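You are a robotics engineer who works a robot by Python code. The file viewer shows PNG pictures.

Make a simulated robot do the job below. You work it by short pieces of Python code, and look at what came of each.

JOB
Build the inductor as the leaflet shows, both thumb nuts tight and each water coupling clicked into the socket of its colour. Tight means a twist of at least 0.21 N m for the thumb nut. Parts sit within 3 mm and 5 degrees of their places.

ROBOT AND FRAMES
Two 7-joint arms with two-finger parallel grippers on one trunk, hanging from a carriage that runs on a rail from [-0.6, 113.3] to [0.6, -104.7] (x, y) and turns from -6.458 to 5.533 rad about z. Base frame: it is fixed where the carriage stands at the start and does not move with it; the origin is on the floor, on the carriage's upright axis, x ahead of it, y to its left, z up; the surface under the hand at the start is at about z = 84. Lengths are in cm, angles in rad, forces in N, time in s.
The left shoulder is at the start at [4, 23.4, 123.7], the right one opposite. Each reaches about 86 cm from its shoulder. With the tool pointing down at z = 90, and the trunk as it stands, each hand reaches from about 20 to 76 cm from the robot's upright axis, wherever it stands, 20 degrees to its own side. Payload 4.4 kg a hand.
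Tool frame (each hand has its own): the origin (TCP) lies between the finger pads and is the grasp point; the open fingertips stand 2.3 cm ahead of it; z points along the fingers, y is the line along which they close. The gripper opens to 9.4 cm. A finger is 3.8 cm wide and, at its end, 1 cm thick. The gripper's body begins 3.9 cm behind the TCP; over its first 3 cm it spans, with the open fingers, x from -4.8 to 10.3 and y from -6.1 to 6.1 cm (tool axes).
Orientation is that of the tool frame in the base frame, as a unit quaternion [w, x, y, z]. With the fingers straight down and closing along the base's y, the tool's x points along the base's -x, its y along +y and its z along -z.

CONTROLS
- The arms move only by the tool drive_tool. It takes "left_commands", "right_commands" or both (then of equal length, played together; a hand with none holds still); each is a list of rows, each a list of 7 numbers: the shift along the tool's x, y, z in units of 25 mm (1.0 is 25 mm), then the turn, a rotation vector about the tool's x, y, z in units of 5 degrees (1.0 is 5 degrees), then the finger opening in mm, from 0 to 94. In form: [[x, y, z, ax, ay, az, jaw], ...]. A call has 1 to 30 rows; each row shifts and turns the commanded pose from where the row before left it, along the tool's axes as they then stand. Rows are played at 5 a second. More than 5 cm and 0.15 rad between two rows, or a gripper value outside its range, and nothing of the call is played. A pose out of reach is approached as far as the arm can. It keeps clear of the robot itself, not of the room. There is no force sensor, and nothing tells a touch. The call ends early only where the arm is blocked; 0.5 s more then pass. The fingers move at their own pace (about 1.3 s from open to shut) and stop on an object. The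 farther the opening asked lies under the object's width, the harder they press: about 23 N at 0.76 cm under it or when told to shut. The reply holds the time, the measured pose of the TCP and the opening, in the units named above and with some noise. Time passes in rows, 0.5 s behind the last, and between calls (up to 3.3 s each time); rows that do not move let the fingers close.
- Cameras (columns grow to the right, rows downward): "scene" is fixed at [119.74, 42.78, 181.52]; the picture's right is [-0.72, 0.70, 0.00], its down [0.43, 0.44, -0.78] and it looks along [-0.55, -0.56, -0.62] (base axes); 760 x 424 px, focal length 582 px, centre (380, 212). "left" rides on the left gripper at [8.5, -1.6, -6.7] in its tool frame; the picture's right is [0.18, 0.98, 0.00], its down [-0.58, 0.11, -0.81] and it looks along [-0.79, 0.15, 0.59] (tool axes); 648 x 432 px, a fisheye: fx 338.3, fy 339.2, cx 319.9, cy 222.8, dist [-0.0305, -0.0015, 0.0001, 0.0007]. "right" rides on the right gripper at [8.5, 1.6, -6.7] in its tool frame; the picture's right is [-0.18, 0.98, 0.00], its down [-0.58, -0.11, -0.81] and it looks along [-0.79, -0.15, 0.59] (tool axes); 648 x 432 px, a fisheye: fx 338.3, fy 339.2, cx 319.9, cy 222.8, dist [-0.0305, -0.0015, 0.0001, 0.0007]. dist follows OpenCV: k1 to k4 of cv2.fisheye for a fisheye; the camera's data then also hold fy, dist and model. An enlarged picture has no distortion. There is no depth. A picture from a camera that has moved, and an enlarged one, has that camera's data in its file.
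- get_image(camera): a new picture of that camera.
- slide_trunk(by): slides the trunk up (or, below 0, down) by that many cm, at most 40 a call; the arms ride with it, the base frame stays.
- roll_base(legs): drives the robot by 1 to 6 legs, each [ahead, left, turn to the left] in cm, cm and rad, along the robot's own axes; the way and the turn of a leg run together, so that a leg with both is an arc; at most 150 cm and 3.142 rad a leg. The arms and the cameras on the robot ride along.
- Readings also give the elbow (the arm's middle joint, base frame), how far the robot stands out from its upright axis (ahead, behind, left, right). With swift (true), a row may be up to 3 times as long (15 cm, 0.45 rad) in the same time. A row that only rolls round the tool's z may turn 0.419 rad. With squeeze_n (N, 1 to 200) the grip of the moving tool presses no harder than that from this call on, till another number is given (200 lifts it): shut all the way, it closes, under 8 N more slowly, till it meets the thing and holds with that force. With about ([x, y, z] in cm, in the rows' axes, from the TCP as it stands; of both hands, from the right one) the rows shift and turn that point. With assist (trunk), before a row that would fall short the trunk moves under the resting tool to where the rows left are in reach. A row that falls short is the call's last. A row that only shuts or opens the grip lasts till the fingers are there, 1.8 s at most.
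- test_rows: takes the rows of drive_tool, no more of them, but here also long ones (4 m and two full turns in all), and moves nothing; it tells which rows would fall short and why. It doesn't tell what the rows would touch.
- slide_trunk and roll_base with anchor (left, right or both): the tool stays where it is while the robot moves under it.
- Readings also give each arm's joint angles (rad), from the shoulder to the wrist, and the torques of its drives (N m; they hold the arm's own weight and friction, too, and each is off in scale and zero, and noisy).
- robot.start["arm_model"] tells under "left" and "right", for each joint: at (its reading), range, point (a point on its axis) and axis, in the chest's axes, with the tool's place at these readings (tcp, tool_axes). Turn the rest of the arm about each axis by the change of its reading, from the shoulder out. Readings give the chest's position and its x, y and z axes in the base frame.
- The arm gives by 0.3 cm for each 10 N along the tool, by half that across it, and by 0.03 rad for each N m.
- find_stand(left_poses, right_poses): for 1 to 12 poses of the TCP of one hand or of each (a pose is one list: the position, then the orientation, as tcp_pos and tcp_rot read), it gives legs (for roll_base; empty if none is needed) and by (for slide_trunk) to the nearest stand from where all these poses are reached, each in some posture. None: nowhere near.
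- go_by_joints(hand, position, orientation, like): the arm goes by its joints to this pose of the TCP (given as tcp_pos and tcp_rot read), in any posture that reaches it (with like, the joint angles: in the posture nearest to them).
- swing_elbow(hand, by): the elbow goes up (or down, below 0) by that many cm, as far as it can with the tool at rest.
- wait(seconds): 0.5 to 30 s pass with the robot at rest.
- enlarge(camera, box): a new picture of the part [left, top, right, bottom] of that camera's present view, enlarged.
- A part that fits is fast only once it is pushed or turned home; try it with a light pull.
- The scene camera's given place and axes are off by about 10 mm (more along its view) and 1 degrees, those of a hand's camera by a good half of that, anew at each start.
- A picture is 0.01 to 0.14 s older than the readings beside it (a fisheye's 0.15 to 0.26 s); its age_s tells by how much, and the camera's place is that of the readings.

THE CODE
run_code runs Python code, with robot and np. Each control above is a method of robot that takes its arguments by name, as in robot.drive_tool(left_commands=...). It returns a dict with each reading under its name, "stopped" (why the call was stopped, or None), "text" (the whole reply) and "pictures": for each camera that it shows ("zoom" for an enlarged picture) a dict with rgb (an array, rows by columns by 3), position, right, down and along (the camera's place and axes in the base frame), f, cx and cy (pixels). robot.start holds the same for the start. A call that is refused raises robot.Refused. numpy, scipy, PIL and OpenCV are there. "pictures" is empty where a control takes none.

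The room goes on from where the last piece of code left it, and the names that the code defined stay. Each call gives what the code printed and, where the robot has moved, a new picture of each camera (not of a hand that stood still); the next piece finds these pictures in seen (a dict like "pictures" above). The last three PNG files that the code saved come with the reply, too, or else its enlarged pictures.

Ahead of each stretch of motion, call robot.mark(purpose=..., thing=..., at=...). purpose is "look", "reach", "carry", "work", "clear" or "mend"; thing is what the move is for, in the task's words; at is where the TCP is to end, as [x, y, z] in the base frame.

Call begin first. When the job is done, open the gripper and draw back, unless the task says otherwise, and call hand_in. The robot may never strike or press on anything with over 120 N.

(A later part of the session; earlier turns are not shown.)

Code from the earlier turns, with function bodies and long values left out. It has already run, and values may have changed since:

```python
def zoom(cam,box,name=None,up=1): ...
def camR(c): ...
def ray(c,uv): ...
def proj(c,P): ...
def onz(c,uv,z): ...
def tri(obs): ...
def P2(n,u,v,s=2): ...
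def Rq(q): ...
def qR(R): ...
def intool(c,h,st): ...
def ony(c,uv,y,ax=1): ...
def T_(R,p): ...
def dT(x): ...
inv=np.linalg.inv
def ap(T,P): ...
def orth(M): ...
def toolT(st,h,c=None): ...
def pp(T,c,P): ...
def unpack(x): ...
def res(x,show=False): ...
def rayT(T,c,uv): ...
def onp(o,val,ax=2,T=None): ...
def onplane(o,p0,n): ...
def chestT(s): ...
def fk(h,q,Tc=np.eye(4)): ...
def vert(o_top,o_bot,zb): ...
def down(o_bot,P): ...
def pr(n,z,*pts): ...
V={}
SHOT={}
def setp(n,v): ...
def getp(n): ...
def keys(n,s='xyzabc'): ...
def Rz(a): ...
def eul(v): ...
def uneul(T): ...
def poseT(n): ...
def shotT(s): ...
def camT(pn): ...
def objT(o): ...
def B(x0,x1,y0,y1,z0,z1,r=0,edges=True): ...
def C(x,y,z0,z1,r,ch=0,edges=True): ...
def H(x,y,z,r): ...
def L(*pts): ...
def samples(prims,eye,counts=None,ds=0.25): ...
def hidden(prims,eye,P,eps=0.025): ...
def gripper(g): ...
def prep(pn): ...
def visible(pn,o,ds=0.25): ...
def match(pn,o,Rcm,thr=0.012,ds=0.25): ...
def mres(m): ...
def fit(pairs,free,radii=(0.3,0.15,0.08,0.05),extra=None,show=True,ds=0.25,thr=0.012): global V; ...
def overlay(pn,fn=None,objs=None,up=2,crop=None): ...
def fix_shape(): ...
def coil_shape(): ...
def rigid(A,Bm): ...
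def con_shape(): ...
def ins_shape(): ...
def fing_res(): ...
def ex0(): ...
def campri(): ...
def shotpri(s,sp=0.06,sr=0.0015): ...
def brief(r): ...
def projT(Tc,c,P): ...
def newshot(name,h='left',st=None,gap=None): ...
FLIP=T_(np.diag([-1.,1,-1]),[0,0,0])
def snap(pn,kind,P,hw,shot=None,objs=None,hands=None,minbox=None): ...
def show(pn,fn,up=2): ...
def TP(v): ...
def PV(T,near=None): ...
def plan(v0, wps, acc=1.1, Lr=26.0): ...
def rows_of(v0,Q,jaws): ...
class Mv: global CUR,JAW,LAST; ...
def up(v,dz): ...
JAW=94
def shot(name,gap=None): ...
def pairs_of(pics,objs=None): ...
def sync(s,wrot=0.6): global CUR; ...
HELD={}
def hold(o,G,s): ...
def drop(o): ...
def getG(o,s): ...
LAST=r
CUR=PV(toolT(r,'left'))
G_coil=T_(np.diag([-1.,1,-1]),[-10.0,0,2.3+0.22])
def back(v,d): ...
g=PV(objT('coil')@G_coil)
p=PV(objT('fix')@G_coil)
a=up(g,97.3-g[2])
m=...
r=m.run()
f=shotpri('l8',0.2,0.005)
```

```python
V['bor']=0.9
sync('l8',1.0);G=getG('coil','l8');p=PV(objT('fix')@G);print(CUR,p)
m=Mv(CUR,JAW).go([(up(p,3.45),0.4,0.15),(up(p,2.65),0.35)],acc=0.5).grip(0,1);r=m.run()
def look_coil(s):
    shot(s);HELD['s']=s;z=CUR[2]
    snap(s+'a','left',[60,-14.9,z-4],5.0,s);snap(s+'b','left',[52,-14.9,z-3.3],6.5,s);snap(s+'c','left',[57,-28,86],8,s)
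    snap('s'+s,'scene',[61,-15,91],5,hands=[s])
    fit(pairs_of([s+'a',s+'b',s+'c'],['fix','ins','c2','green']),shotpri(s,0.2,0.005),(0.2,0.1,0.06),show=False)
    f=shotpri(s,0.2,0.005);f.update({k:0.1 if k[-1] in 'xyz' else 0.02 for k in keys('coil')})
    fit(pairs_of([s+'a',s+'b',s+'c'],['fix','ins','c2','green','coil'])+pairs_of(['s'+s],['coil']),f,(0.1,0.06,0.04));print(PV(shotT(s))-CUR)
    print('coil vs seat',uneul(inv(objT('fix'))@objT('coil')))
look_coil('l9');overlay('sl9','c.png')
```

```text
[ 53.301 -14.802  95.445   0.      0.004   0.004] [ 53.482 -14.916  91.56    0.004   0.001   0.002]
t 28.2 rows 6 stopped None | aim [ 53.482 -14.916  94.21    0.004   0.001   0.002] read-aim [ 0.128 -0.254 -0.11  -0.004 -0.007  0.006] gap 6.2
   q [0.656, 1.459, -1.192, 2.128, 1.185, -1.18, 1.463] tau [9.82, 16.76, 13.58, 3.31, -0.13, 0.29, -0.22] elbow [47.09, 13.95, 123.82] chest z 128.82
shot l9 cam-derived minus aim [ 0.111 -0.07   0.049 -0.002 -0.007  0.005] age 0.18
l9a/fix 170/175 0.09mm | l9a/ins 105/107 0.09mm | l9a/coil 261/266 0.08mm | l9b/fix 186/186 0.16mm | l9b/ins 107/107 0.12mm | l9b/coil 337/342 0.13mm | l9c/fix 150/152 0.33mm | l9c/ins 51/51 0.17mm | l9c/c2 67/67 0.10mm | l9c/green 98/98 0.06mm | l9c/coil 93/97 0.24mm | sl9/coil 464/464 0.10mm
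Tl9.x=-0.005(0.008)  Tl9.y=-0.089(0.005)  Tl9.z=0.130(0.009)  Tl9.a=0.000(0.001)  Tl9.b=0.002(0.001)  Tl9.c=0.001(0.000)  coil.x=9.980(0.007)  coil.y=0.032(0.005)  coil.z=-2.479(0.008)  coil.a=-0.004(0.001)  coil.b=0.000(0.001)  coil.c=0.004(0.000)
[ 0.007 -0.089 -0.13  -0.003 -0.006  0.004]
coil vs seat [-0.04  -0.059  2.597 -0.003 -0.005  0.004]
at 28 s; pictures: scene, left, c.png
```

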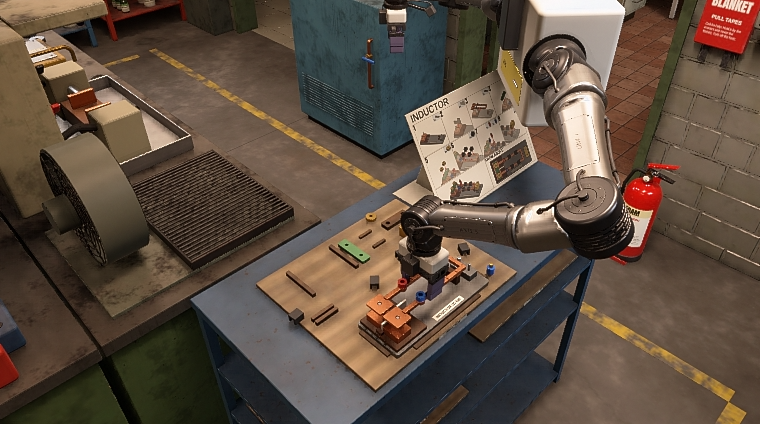

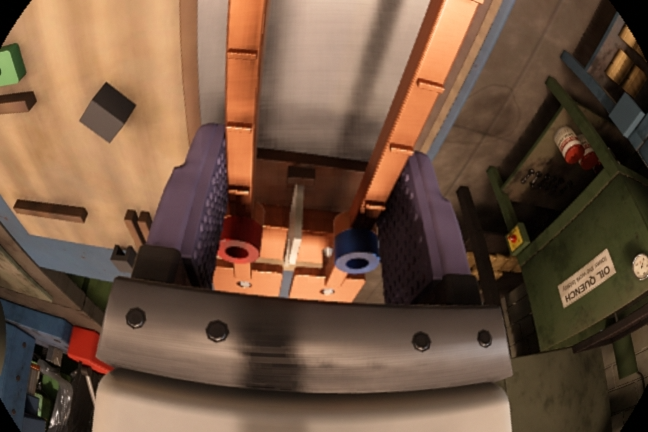

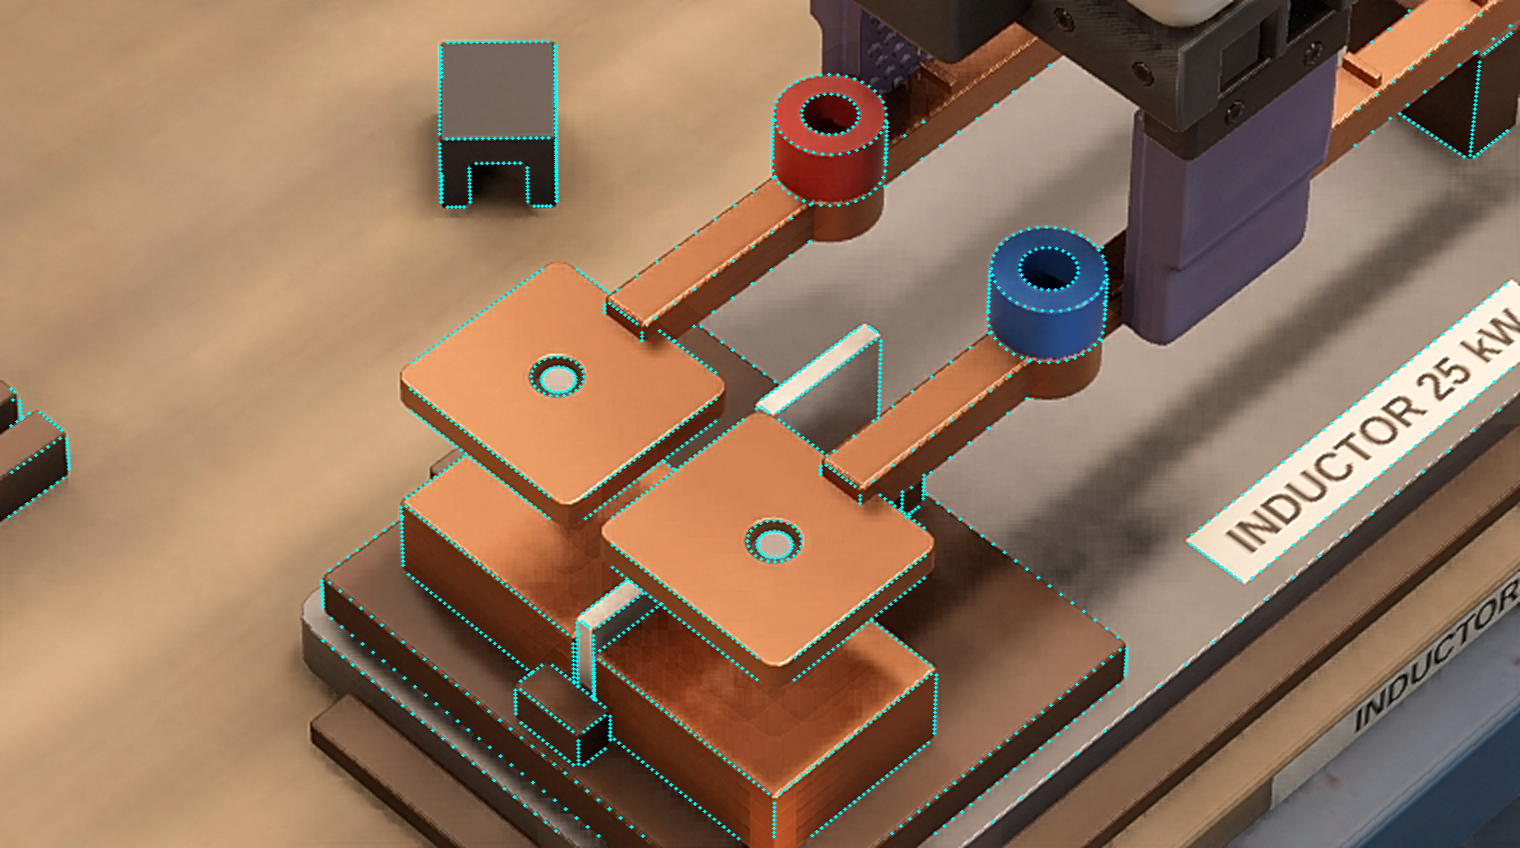

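```python
sync('l9',1.0);G=getG('coil','l9');p=PV(objT('fix')@T_(np.eye(3),[0,0.015,0])@G);p[3:]=CUR[3:]+0.6*(p[3:]-CUR[3:]);print(CUR,p)
m=Mv(CUR,JAW).go([(up(p,1.6),0.6,0.5),(up(p,0.0),0.6)],acc=0.5).grip(0,1);r=m.run()
look_coil('l10');overlay('sl10','c.png')
```

```text
[ 53.488 -15.005  94.08    0.001  -0.005   0.007] [ 53.539 -14.892  91.531   0.003  -0.002   0.004]
t 29.7 rows 7 stopped None | aim [ 53.539 -14.892  91.531   0.003  -0.002   0.004] read-aim [ 0.101 -0.068  0.209 -0.001  0.    -0.004] gap 6.2
   q [0.625, 1.428, -1.211, 2.082, 1.152, -1.141, 1.452] tau [9.99, 18.9, 12.65, 2.82, -0.05, -0.2, -0.04] elbow [47.59, 13.55, 122.68] chest z 128.82
shot l10 cam-derived minus aim [ 0.046 -0.051  0.189 -0.     0.003 -0.003] age 0.185
l10a/fix 109/125 0.13mm | l10a/ins 65/67 0.07mm | l10a/coil 248/249 0.07mm | l10b/fix 166/174 0.17mm | l10b/ins 67/67 0.13mm | l10b/coil 321/326 0.13mm | l10c/fix 166/168 0.30mm | l10c/ins 67/67 0.23mm | l10c/c2 66/66 0.10mm | l10c/green 69/69 0.08mm | l10c/coil 326/331 0.24mm | sl10/coil 450/451 0.15mm
Tl10.x=-0.024(0.006)  Tl10.y=-0.035(0.004)  Tl10.z=-0.078(0.006)  Tl10.a=-0.000(0.000)  Tl10.b=-0.002(0.001)  Tl10.c=0.001(0.000)  coil.x=9.980(0.004)  coil.y=0.018(0.005)  coil.z=-2.494(0.007)  coil.a=-0.003(0.001)  coil.b=0.002(0.001)  coil.c=0.003(0.000)
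[ 0.024 -0.035  0.078 -0.     0.001 -0.003]
coil vs seat [ 0.025 -0.053  0.07  -0.     0.001 -0.003]
at 30 s; pictures: scene, left, c.png
```

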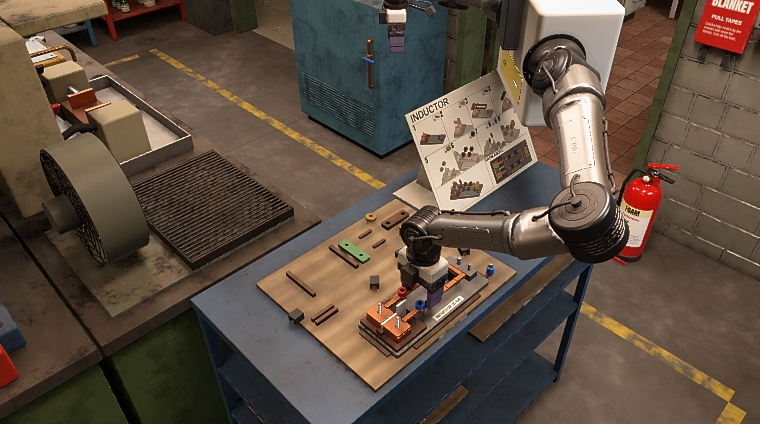

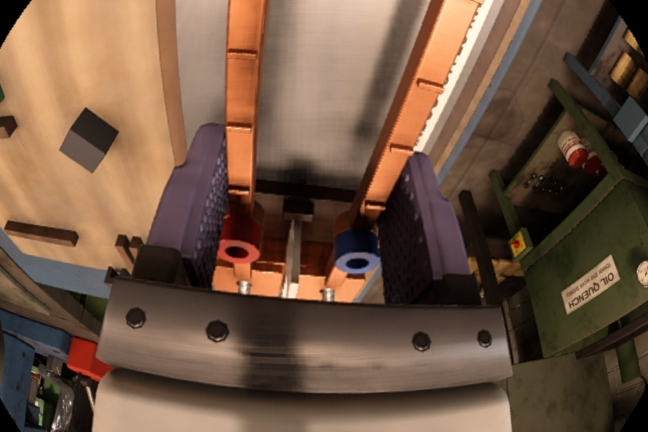

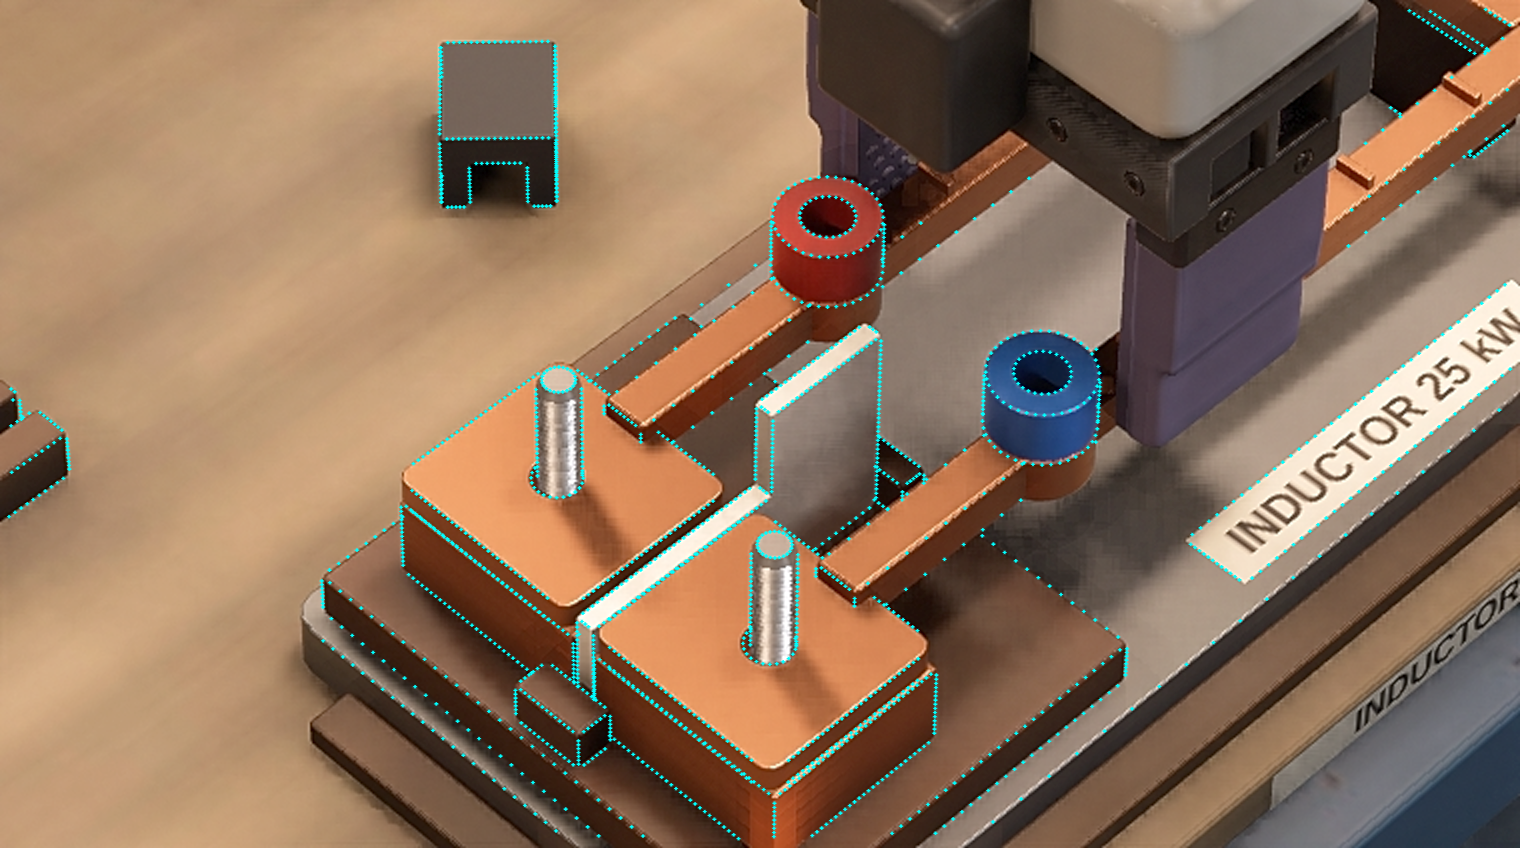

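```python
sync('l10',0.7);drop('coil')
def Gm(x,y,tip,psi=0): return T_(Rz(psi),[x,y,tip+2.3])@FLIP
G_green=Gm(0,2.6,0.33,-np.pi/2)
g=PV(objT('green')@G_green);print(g)
a=up(CUR,5.0);a[3:5]=0
m=Mv(CUR,JAW).grip(72).go([(a,2.5,2.2),(up(g,5.0),4.0,3.0),(up(g,1.05),1.5)],jaw=29.5,jseg=1).grip(29.5,1).test()
print(np.c_[np.array(m.Q),m.J])
```

```text
[ 52.015 -36.059  87.779   0.      0.     -1.558]
21 rows: every row is in reach
[[ 53.563 -14.928  91.609   0.002  -0.001   0.002  72.   ]
 [ 53.563 -14.928  92.122   0.002  -0.001   0.002  72.   ]
 [ 53.563 -14.928  93.662   0.001  -0.001   0.002  72.   ]
 [ 53.554 -15.052  95.659   0.     -0.     -0.008  72.   ]
 [ 53.507 -15.69   96.432   0.     -0.     -0.055  29.5  ]
 [ 53.422 -16.862  96.258   0.      0.     -0.141  29.5  ]
 [ 53.302 -18.496  95.962   0.      0.     -0.262  29.5  ]
 [ 53.171 -20.275  95.639   0.      0.     -0.393  29.5  ]
 [ 53.041 -22.054  95.317   0.      0.     -0.524  29.5  ]
 [ 52.911 -23.833  94.994   0.      0.     -0.655  29.5  ]
 [ 52.78  -25.612  94.672   0.      0.     -0.787  29.5  ]
 [ 52.65  -27.391  94.35    0.      0.     -0.918  29.5  ]
 [ 52.52  -29.17   94.027   0.      0.     -1.049  29.5  ]
 [ 52.389 -30.949  93.705   0.      0.     -1.181  29.5  ]
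 [ 52.259 -32.728  93.382   0.      0.     -1.312  29.5  ]
 [ 52.139 -34.365  93.086   0.      0.     -1.433  29.5  ]
 [ 52.056 -35.498  92.485   0.      0.     -1.516  29.5  ]
 [ 52.018 -36.007  90.832   0.      0.     -1.554  29.5  ]
 [ 52.015 -36.059  89.342   0.      0.     -1.558  29.5  ]
 [ 52.015 -36.059  88.829   0.      0.     -1.558  29.5  ]
 [ 52.015 -36.059  88.829   0.      0.     -1.558  29.5  ]]
at 30 s; pictures: scene
```

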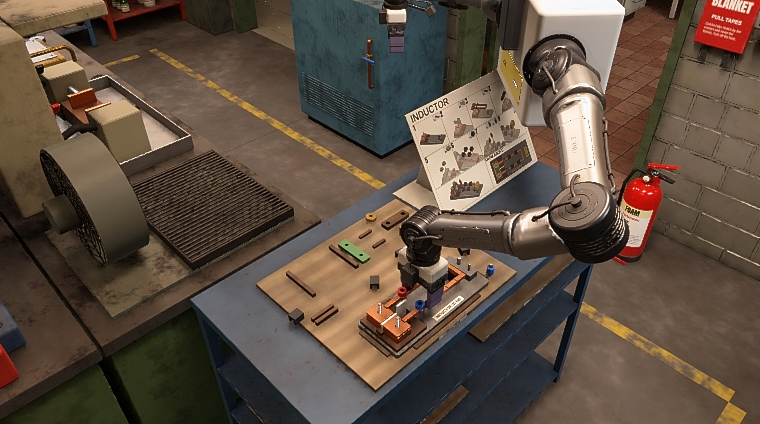

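```python
def release(thing,jaw):
    robot.mark(purpose='clear',thing=thing,at=[float(x) for x in CUR[:3]]);return Mv(CUR,JAW).grip(jaw).run()
release('coil',72)
m=Mv(CUR,JAW).go([(a,2.5,2.2),(up(g,5.0),4.0,3.0),(up(g,1.05),1.5)],jaw=29.5,jseg=1).grip(29.5,1)
robot.mark(purpose='reach',thing='green clamp bar',at=list(g[:3]));r=m.run()
shot('l11');snap('l11a','left',[53,-38,86],5,'l11');snap('l11b','left',[42,-36,86],7,'l11');snap('s11','scene',[61,-15,90],5,hands=['l11']);snap('s11b','scene',[47,-15,90],5,hands=['l11'])
fit(pairs_of(['l11a','l11b'],['green','rail','brass','nut2','c1']),shotpri('l11',0.2,0.005),(0.25,0.12,0.06,0.04));print(PV(shotT('l11'),CUR[5])-CUR)
print('tool in green',uneul(getG('green','l11')@FLIP))
fit(pairs_of(['s11','s11b'],['coil']),{k:0.05 if k[-1] in 'xyz' else 0.01 for k in keys('coil')},(0.1,0.05));print('coil vs seat',uneul(inv(objT('fix'))@objT('coil')))
overlay('l11a','a.png');overlay('s11b','c.png')
```

```text
t 30.5 rows 1 stopped None | aim [ 53.563 -14.928  91.609   0.002  -0.001   0.002] read-aim [ 0.207  0.008 -0.089 -0.    -0.001 -0.002] gap 7.18
   q [0.623, 1.426, -1.211, 2.08, 1.148, -1.14, 1.452] tau [8.56, 17.44, 11.4, 3.09, 0.06, -0.06, 0.04] elbow [47.59, 13.55, 122.68] chest z 128.82
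t 34.6 rows 20 stopped None | aim [ 52.015 -36.059  88.829   0.      0.     -1.558] read-aim [ 0.205 -0.231  0.061  0.     0.     0.001] gap 2.94
   q [0.916, 0.867, -1.368, 1.799, 1.094, -1.374, 0.11] tau [16.97, 8.3, 13.24, 4.15, -0.03, -0.13, 0.1] elbow [52.37, -4.5, 112.86] chest z 128.62
shot l11 cam-derived minus aim [ 0.329 -0.201  0.158 -0.     0.002 -0.001] age 0.201
l11a/green 70/109 0.10mm | l11a/rail 29/51 0.19mm | l11b/green 91/109 0.22mm | l11b/rail 34/43 0.47mm | l11b/brass 88/106 0.22mm | l11b/nut2 86/86 0.20mm | l11b/c1 31/87 0.09mm
Tl11.x=-0.048(0.017)  Tl11.y=0.222(0.009)  Tl11.z=-0.252(0.012)  Tl11.a=0.003(0.001)  Tl11.b=-0.005(0.001)  Tl11.c=-0.003(0.001)
[ 0.223 -0.045  0.252 -0.003 -0.003  0.002]
tool in green [ 0.222  2.552  3.932 -0.003 -0.003 -1.569]
s11/coil 511/513 0.13mm | s11b/coil 431/434 0.09mm
coil.x=63.547(0.023)  coil.y=-14.893(0.022)  coil.z=89.121(0.035)  coil.a=0.000(0.002)  coil.b=0.001(0.001)  coil.c=0.003(0.001)
coil vs seat [ 0.026 -0.049  0.066  0.     0.001 -0.003]
at 35 s; pictures: scene, left, a.png, c.png
```

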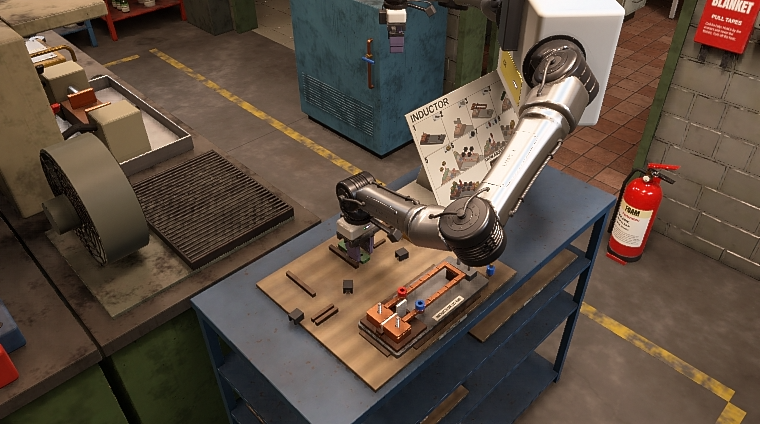

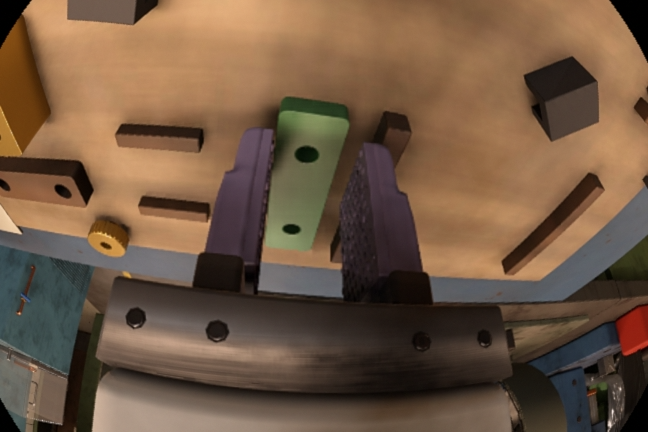

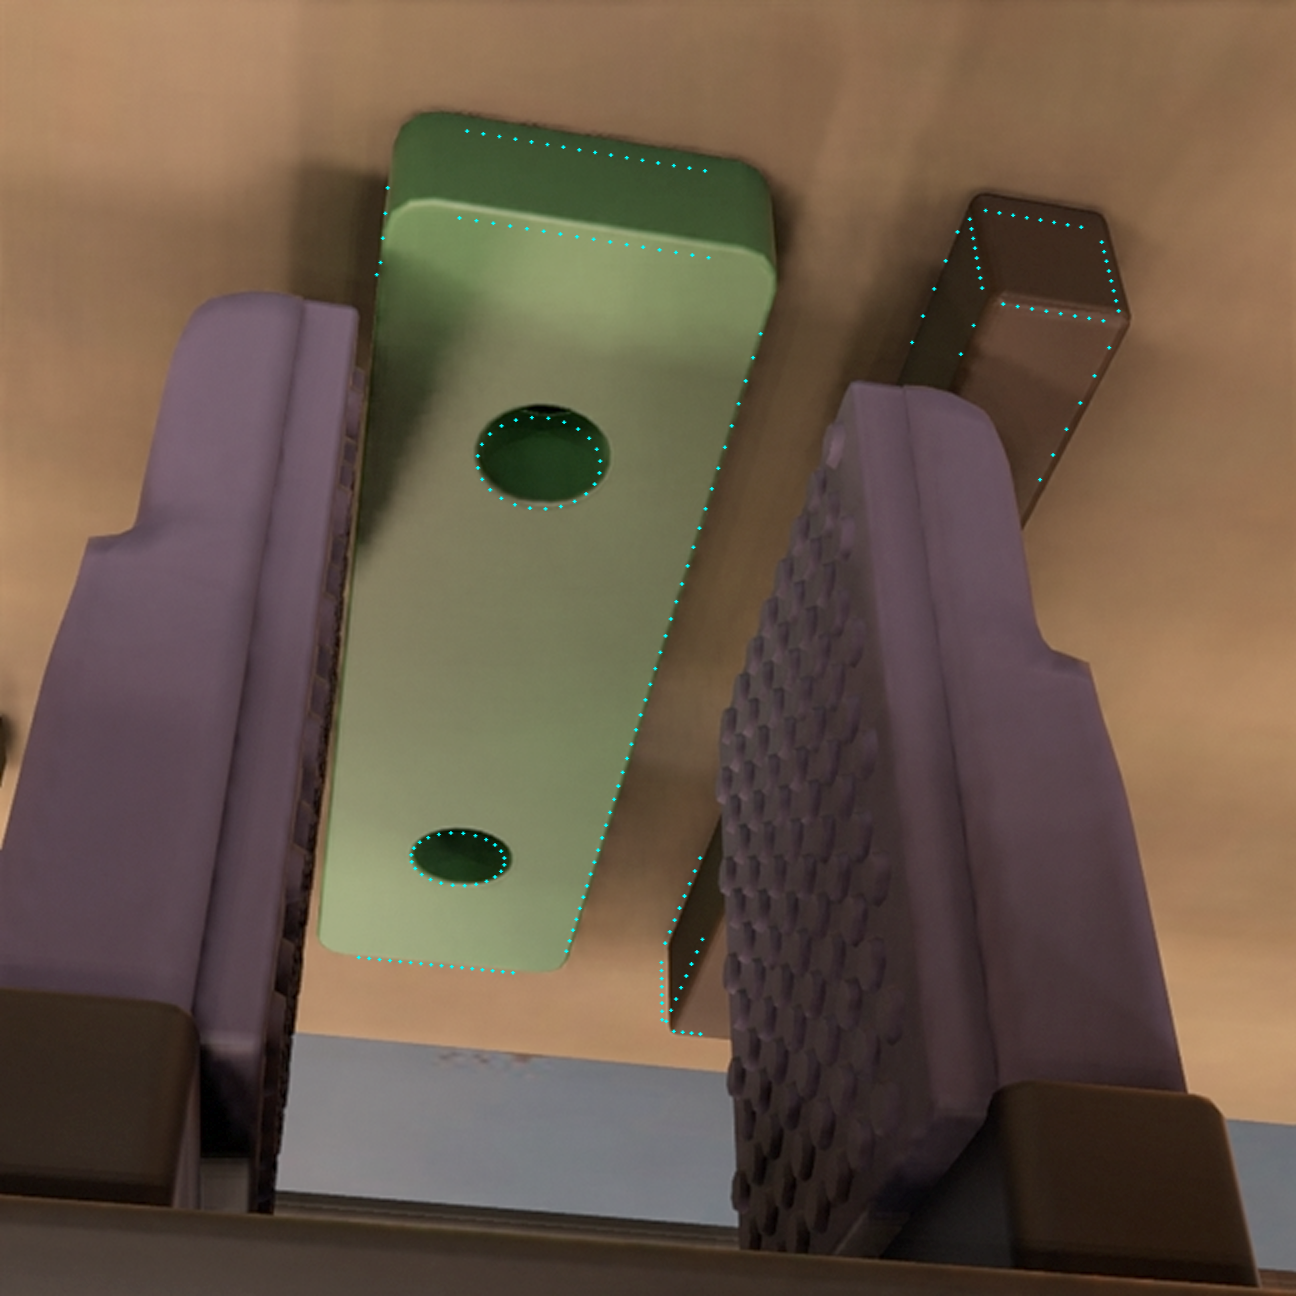

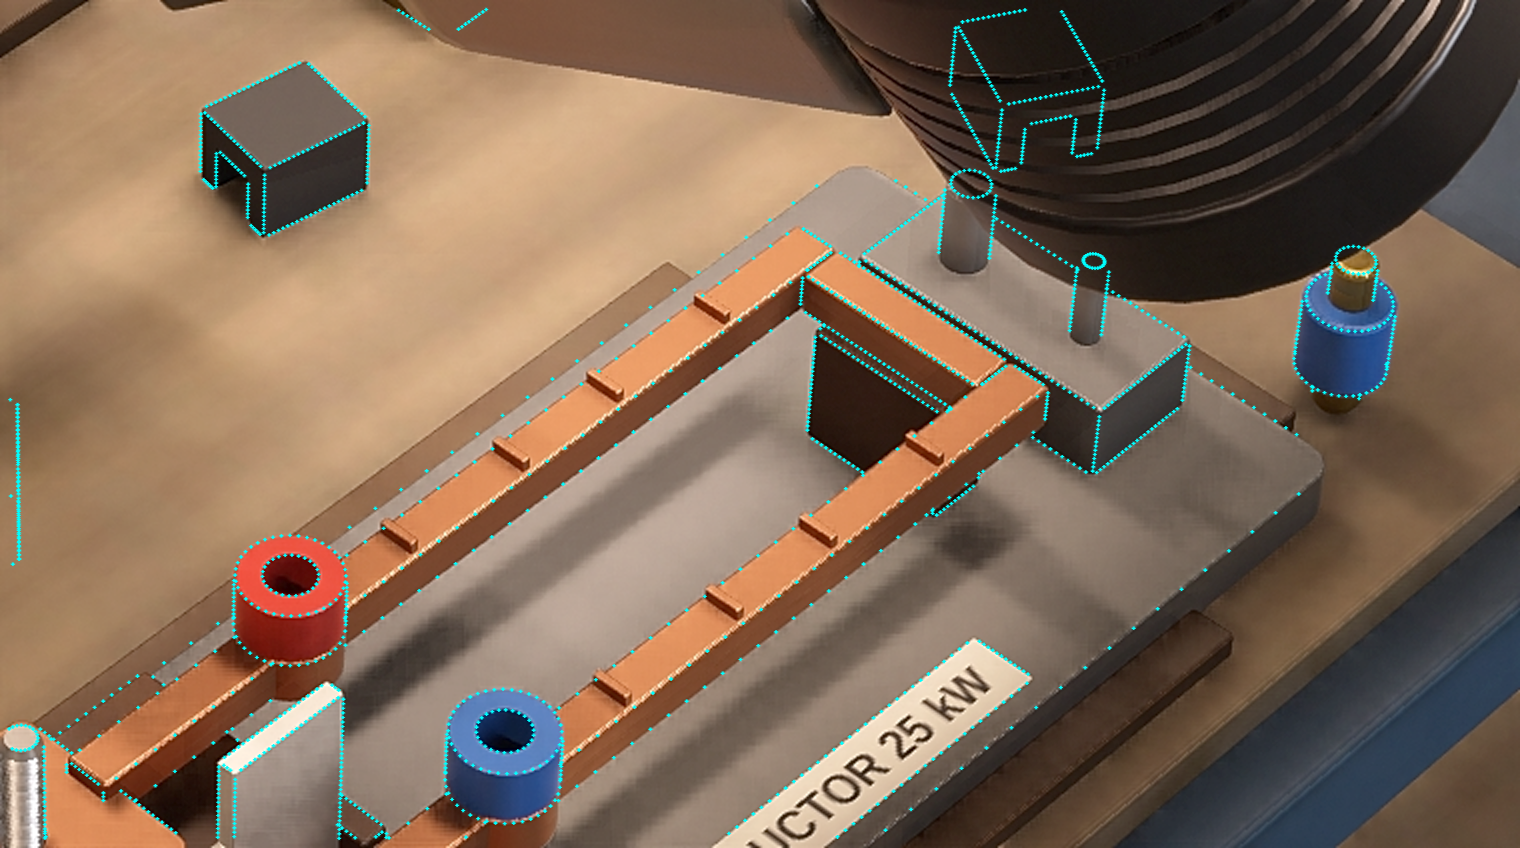

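```python
snap('s12a','scene',[63,-30,86],5,hands=['l11']);snap('s12b','scene',[42,-38,86],5,hands=['l11']);snap('l11c','left',[61,-30,86],4,'l11')
overlay('s12a','a.png');overlay('s12b','b.png');overlay('l11c','c.png')
```

```text
at 35 s; pictures: a.png, b.png, c.png
```

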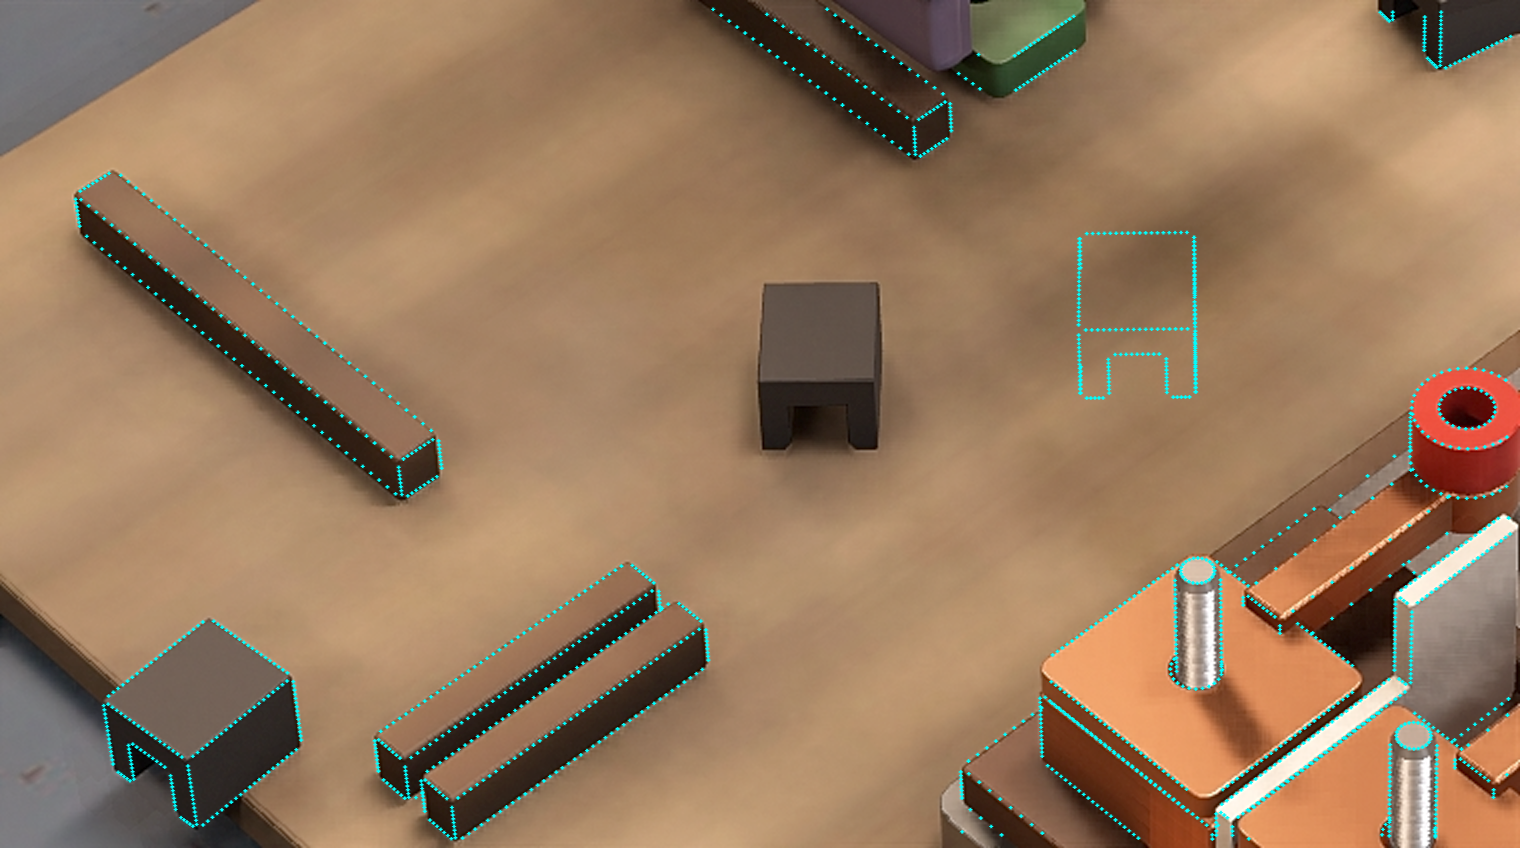

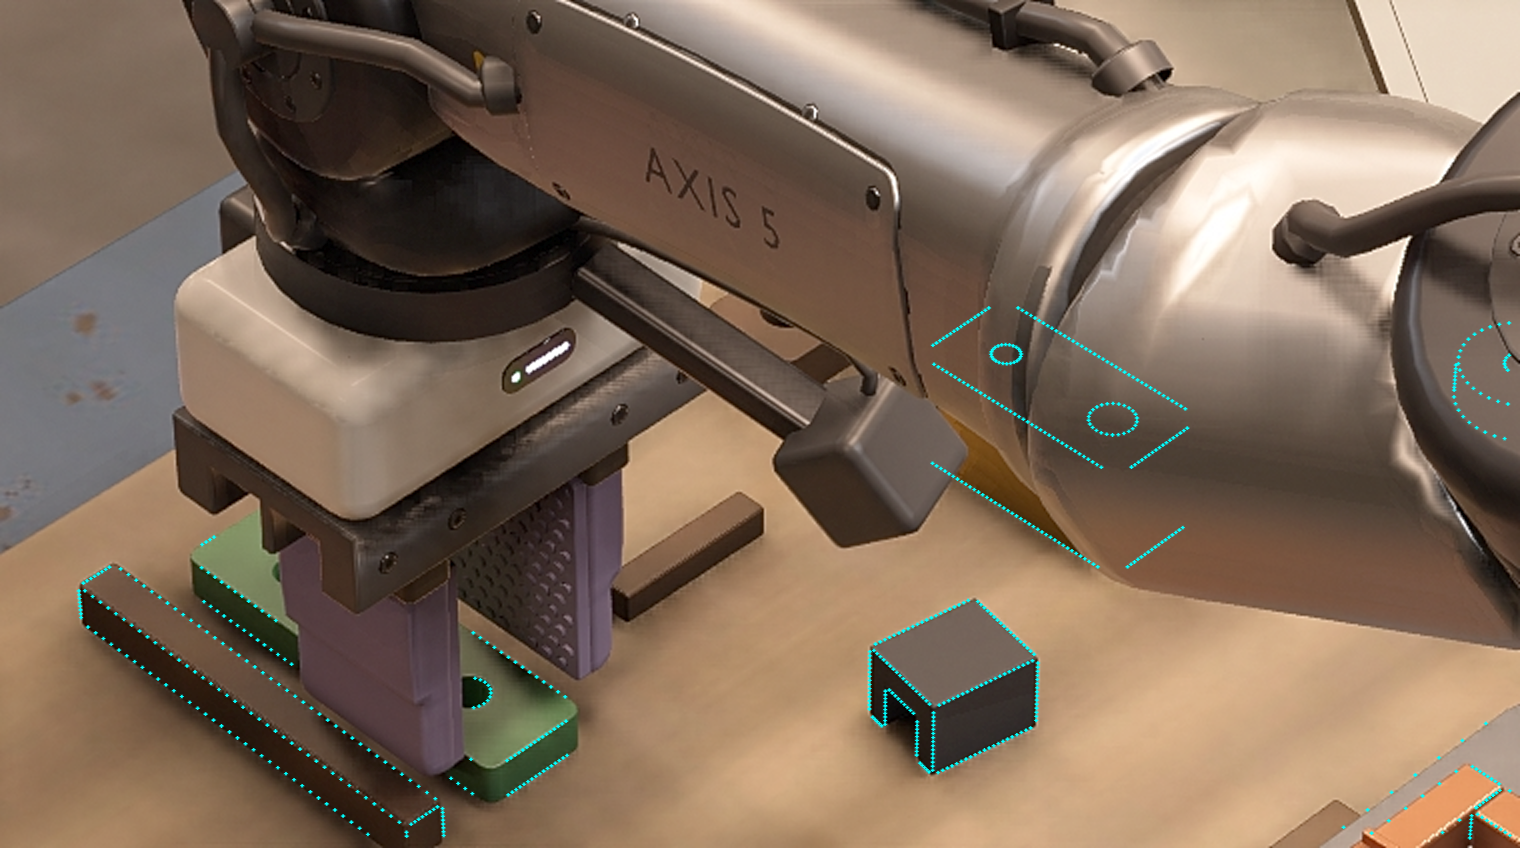

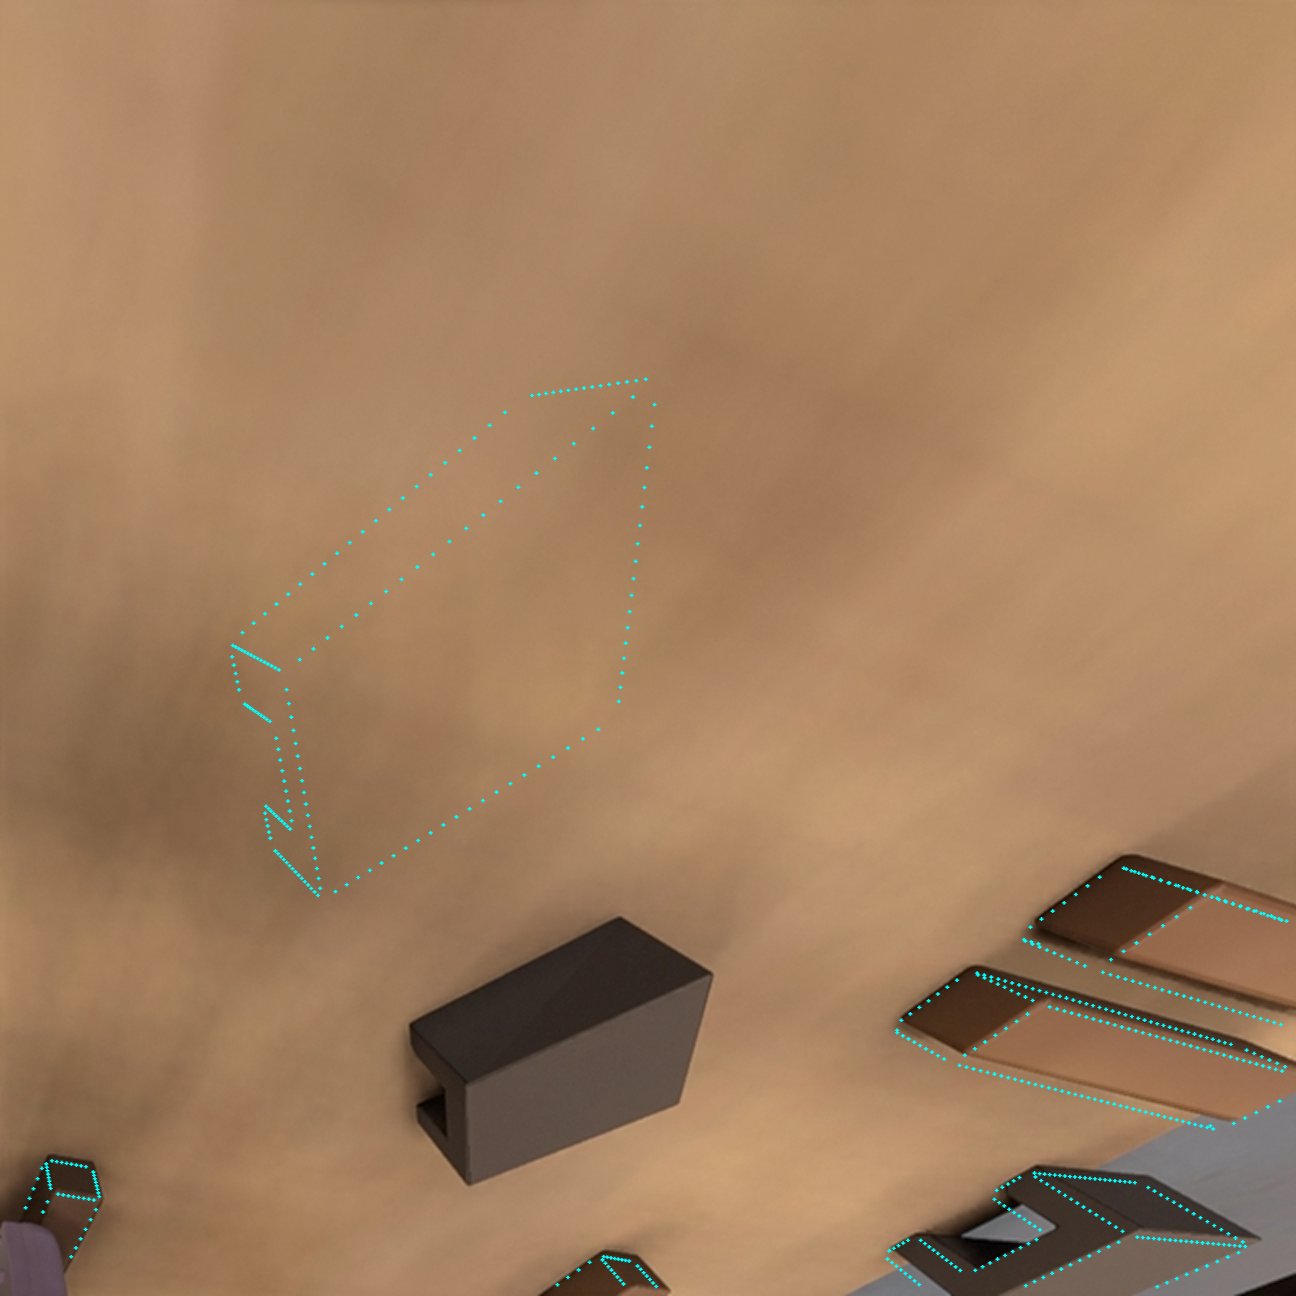

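```python
def score(pairs):
    n=0;tot=0
    for pn,o in pairs:
        m=match(pn,o,0.05)
        if m is None: continue
        tot+=m['tot']
        if len(m['i']): n+=(np.abs(mres(m))<max(0.025*m['sc'],0.8)).sum()
    return n/max(tot,1)
def locate(s,pairs,sp=0.25,sr=0.004,verbose=True):
    d=inv(SHOT[s][1])@toolT(LAST,'left');inits=[d[:3,3],np.zeros(3)]+[d[:3,3]+0.15*np.array(e) for e in [(1,0,0),(-1,0,0),(0,1,0),(0,-1,0),(0,0,1),(0,0,-1)]]
    best=(-1,None)
    for k,i0 in enumerate(inits):
        setp('T'+s,np.r_[i0,0,0,0]);fit(pairs,shotpri(s,sp,0.0005),(0.25,0.15),show=False,ds=0.4);fit(pairs,shotpri(s,sp,sr),(0.1,0.05),show=False,ds=0.4);sc=score(pairs)
        if sc>best[0]: best=(sc,getp('T'+s))
        if k>=1 and best[0]>0.72: break
    setp('T'+s,best[1]);fit(pairs,shotpri(s,sp,sr),(0.05,0.04),show=verbose);print('score %.2f'%score(pairs),'tool-aim',PV(shotT(s),CUR[5])-CUR)
q=onp(('s12a',820,331),V['zboard']+V['cz'],T=camT('s12a'));V['c2.x'],V['c2.y']=q[:2]
fit([('s12a','c2')],{'c2.x':0.3,'c2.y':0.3,'c2.c':0.1},(0.2,0.1,0.05))
locate('l11',pairs_of(['l11a','l11b'],['green','rail','brass','nut2','c1'])+pairs_of(['l11c'],['c2','rack']))
print('tool in green',uneul(getG('green','l11')@FLIP))
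overlay('l11a','a.png');overlay('l11b','b.png')
```

```text
s12a/c2 89/89 0.10mm
c2.x=61.216(0.014)  c2.y=-30.317(0.015)  c2.c=0.808(0.009)
l11a/green 106/111 0.09mm | l11a/rail 44/53 0.18mm | l11b/green 111/111 0.16mm | l11b/rail 42/42 0.38mm | l11b/brass 102/104 0.10mm | l11b/nut2 86/86 0.18mm | l11b/c1 87/87 0.10mm | l11c/c2 87/87 0.10mm | l11c/rack 128/138 0.19mm
Tl11.x=-0.160(0.004)  Tl11.y=0.208(0.006)  Tl11.z=-0.264(0.006)  Tl11.a=0.001(0.001)  Tl11.b=-0.001(0.001)  Tl11.c=-0.003(0.000)
score 0.81 tool-aim [ 0.21  -0.158  0.264 -0.001  0.001  0.002]
tool in green [ 0.208  2.439  3.944 -0.001  0.001 -1.569]
at 35 s; pictures: a.png, b.png
```

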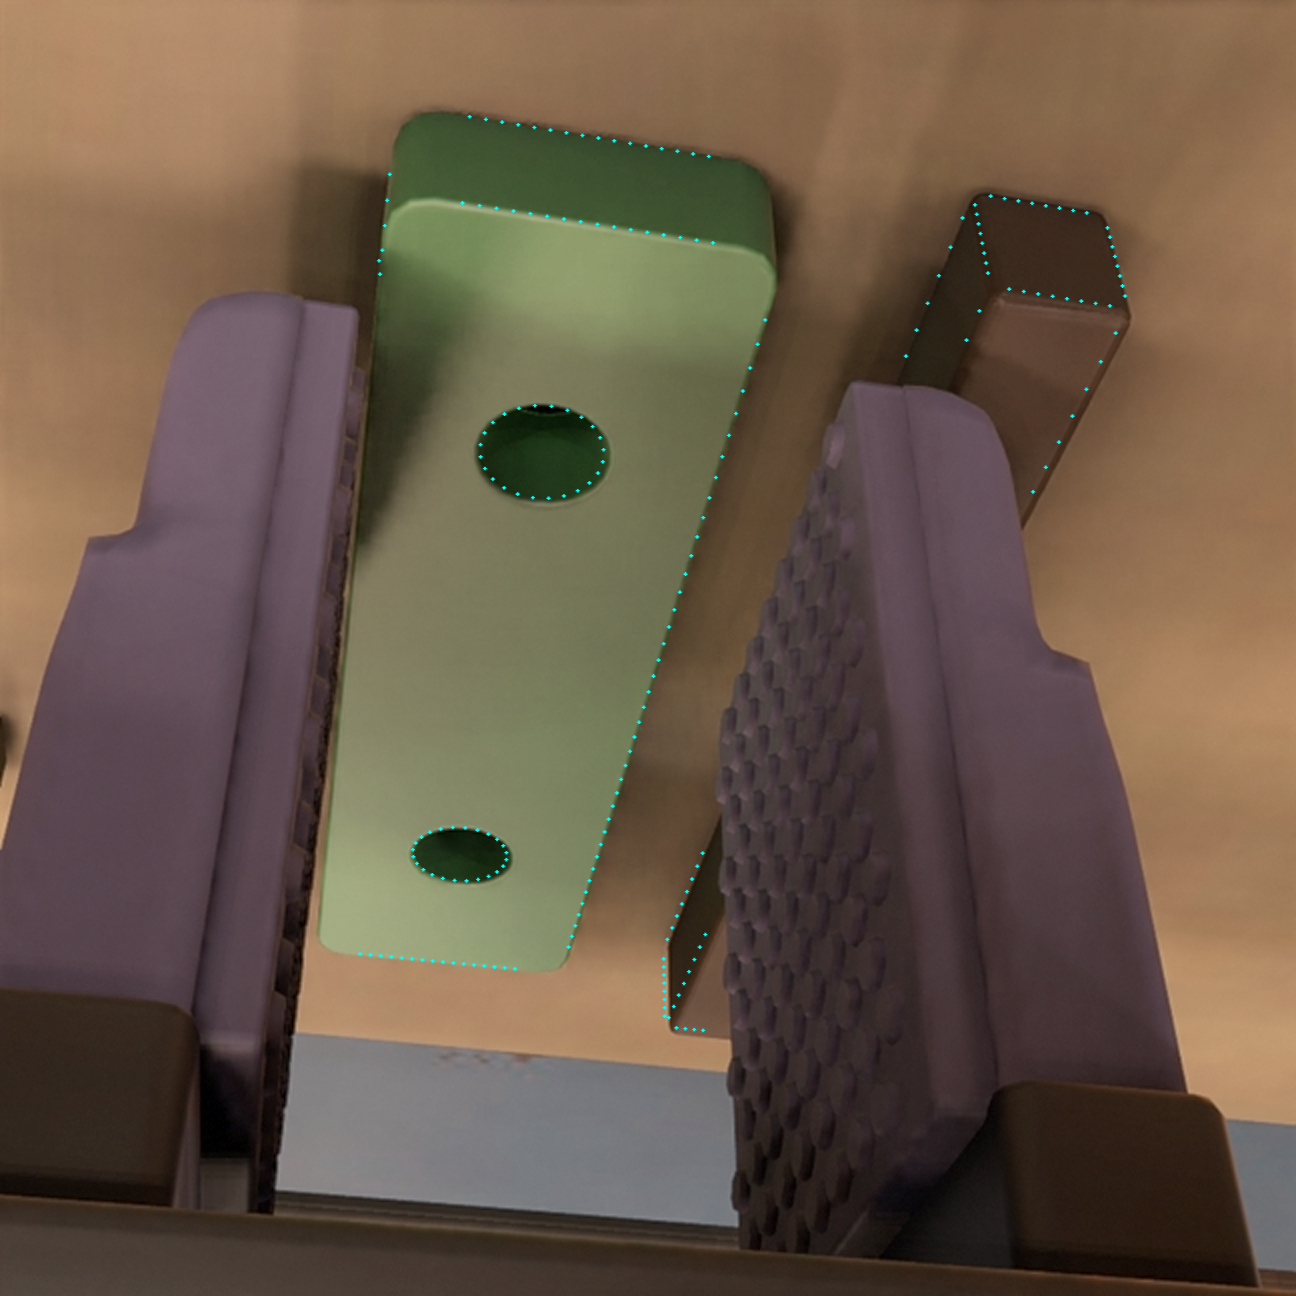

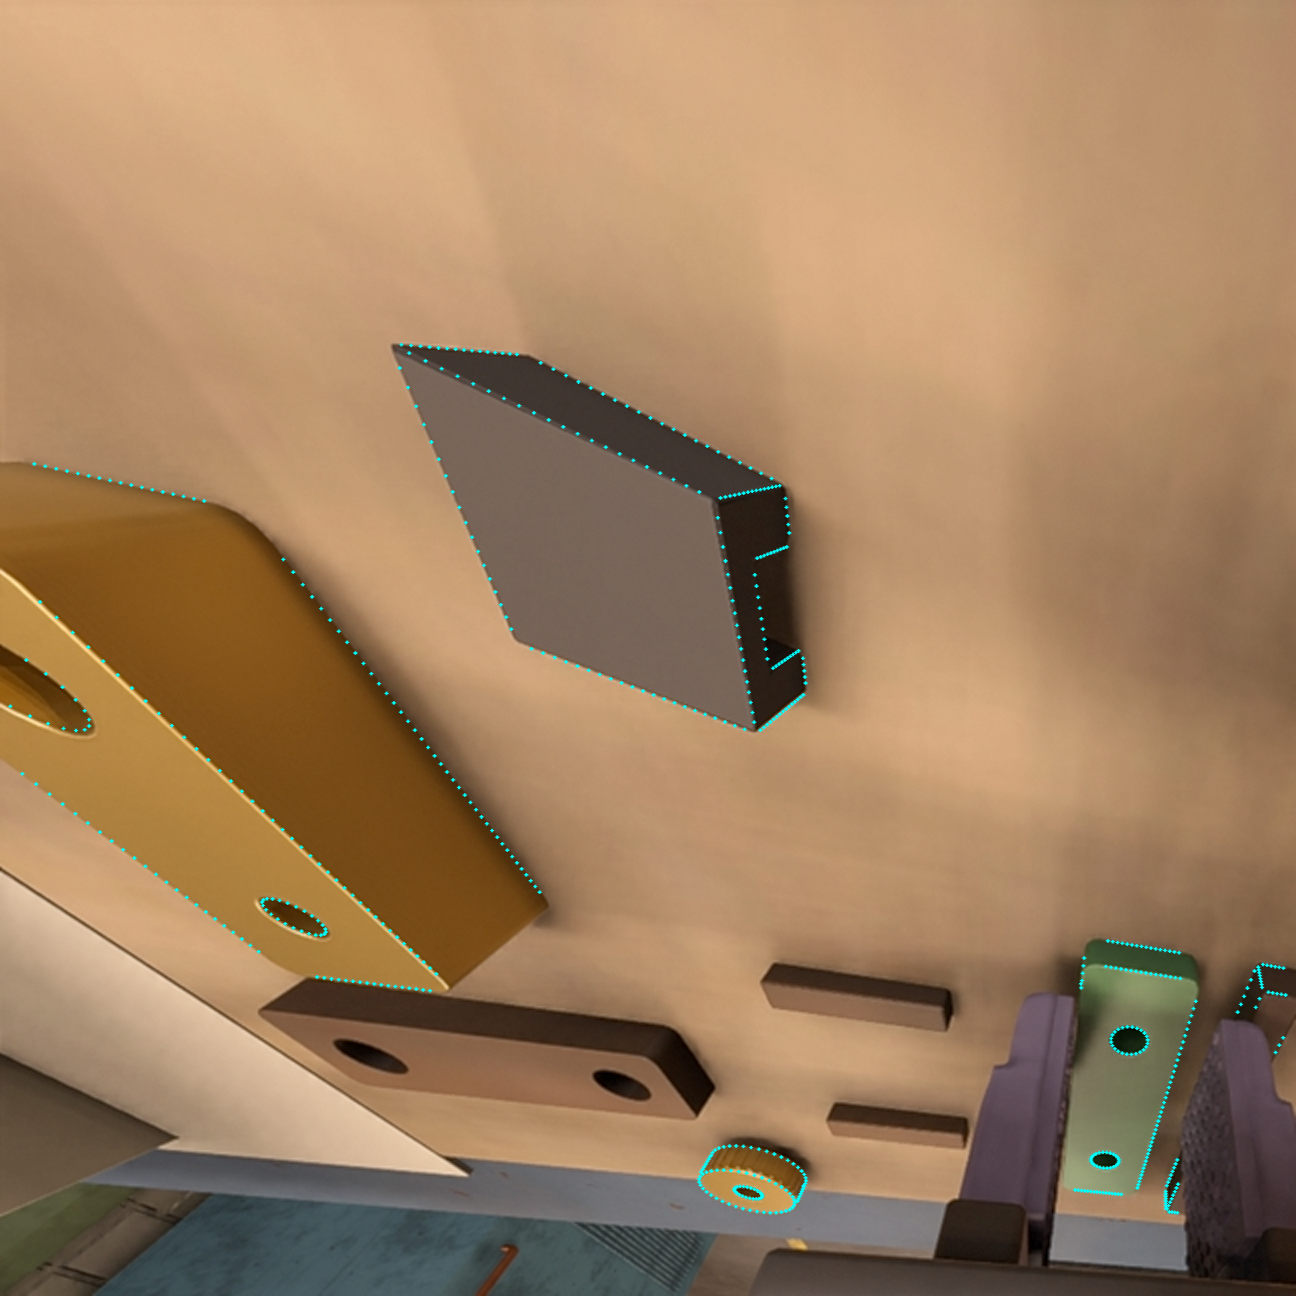

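```python
z=CUR[2]+0.05;sync('l11',0.6);CUR[2]=z
g=PV(objT('green')@G_green)
m=Mv(CUR,JAW).go([(up(g,0.8),0.4,0.15),(g,0.5)],acc=0.6);r=m.run()
assert abs(r['left_tcp_pos'][2]-g[2])<0.3
r=Mv(CUR,JAW).grip(0).run()
```

```text
t 35.8 rows 4 stopped None | aim [ 52.015 -36.059  87.779   0.      0.     -1.558] read-aim [-0.075  0.189  0.011  0.001  0.001  0.001] gap 2.94
   q [0.897, 0.864, -1.374, 1.791, 1.075, -1.354, 0.11] tau [17.4, 7.41, 12.54, 3.93, 0.04, 0.0, -0.08] elbow [52.37, -4.52, 112.52] chest z 128.62
t 36.5 rows 1 stopped None | aim [ 52.015 -36.059  87.779   0.      0.     -1.558] read-aim [-0.085  0.189  0.001  0.003  0.003 -0.003] gap 2.5
   q [0.899, 0.864, -1.375, 1.791, 1.075, -1.354, 0.105] tau [17.17, 8.36, 12.62, 3.52, 0.1, -0.16, -0.11] elbow [52.37, -4.52, 112.52] chest z 128.62
at 37 s; pictures: scene, left
```

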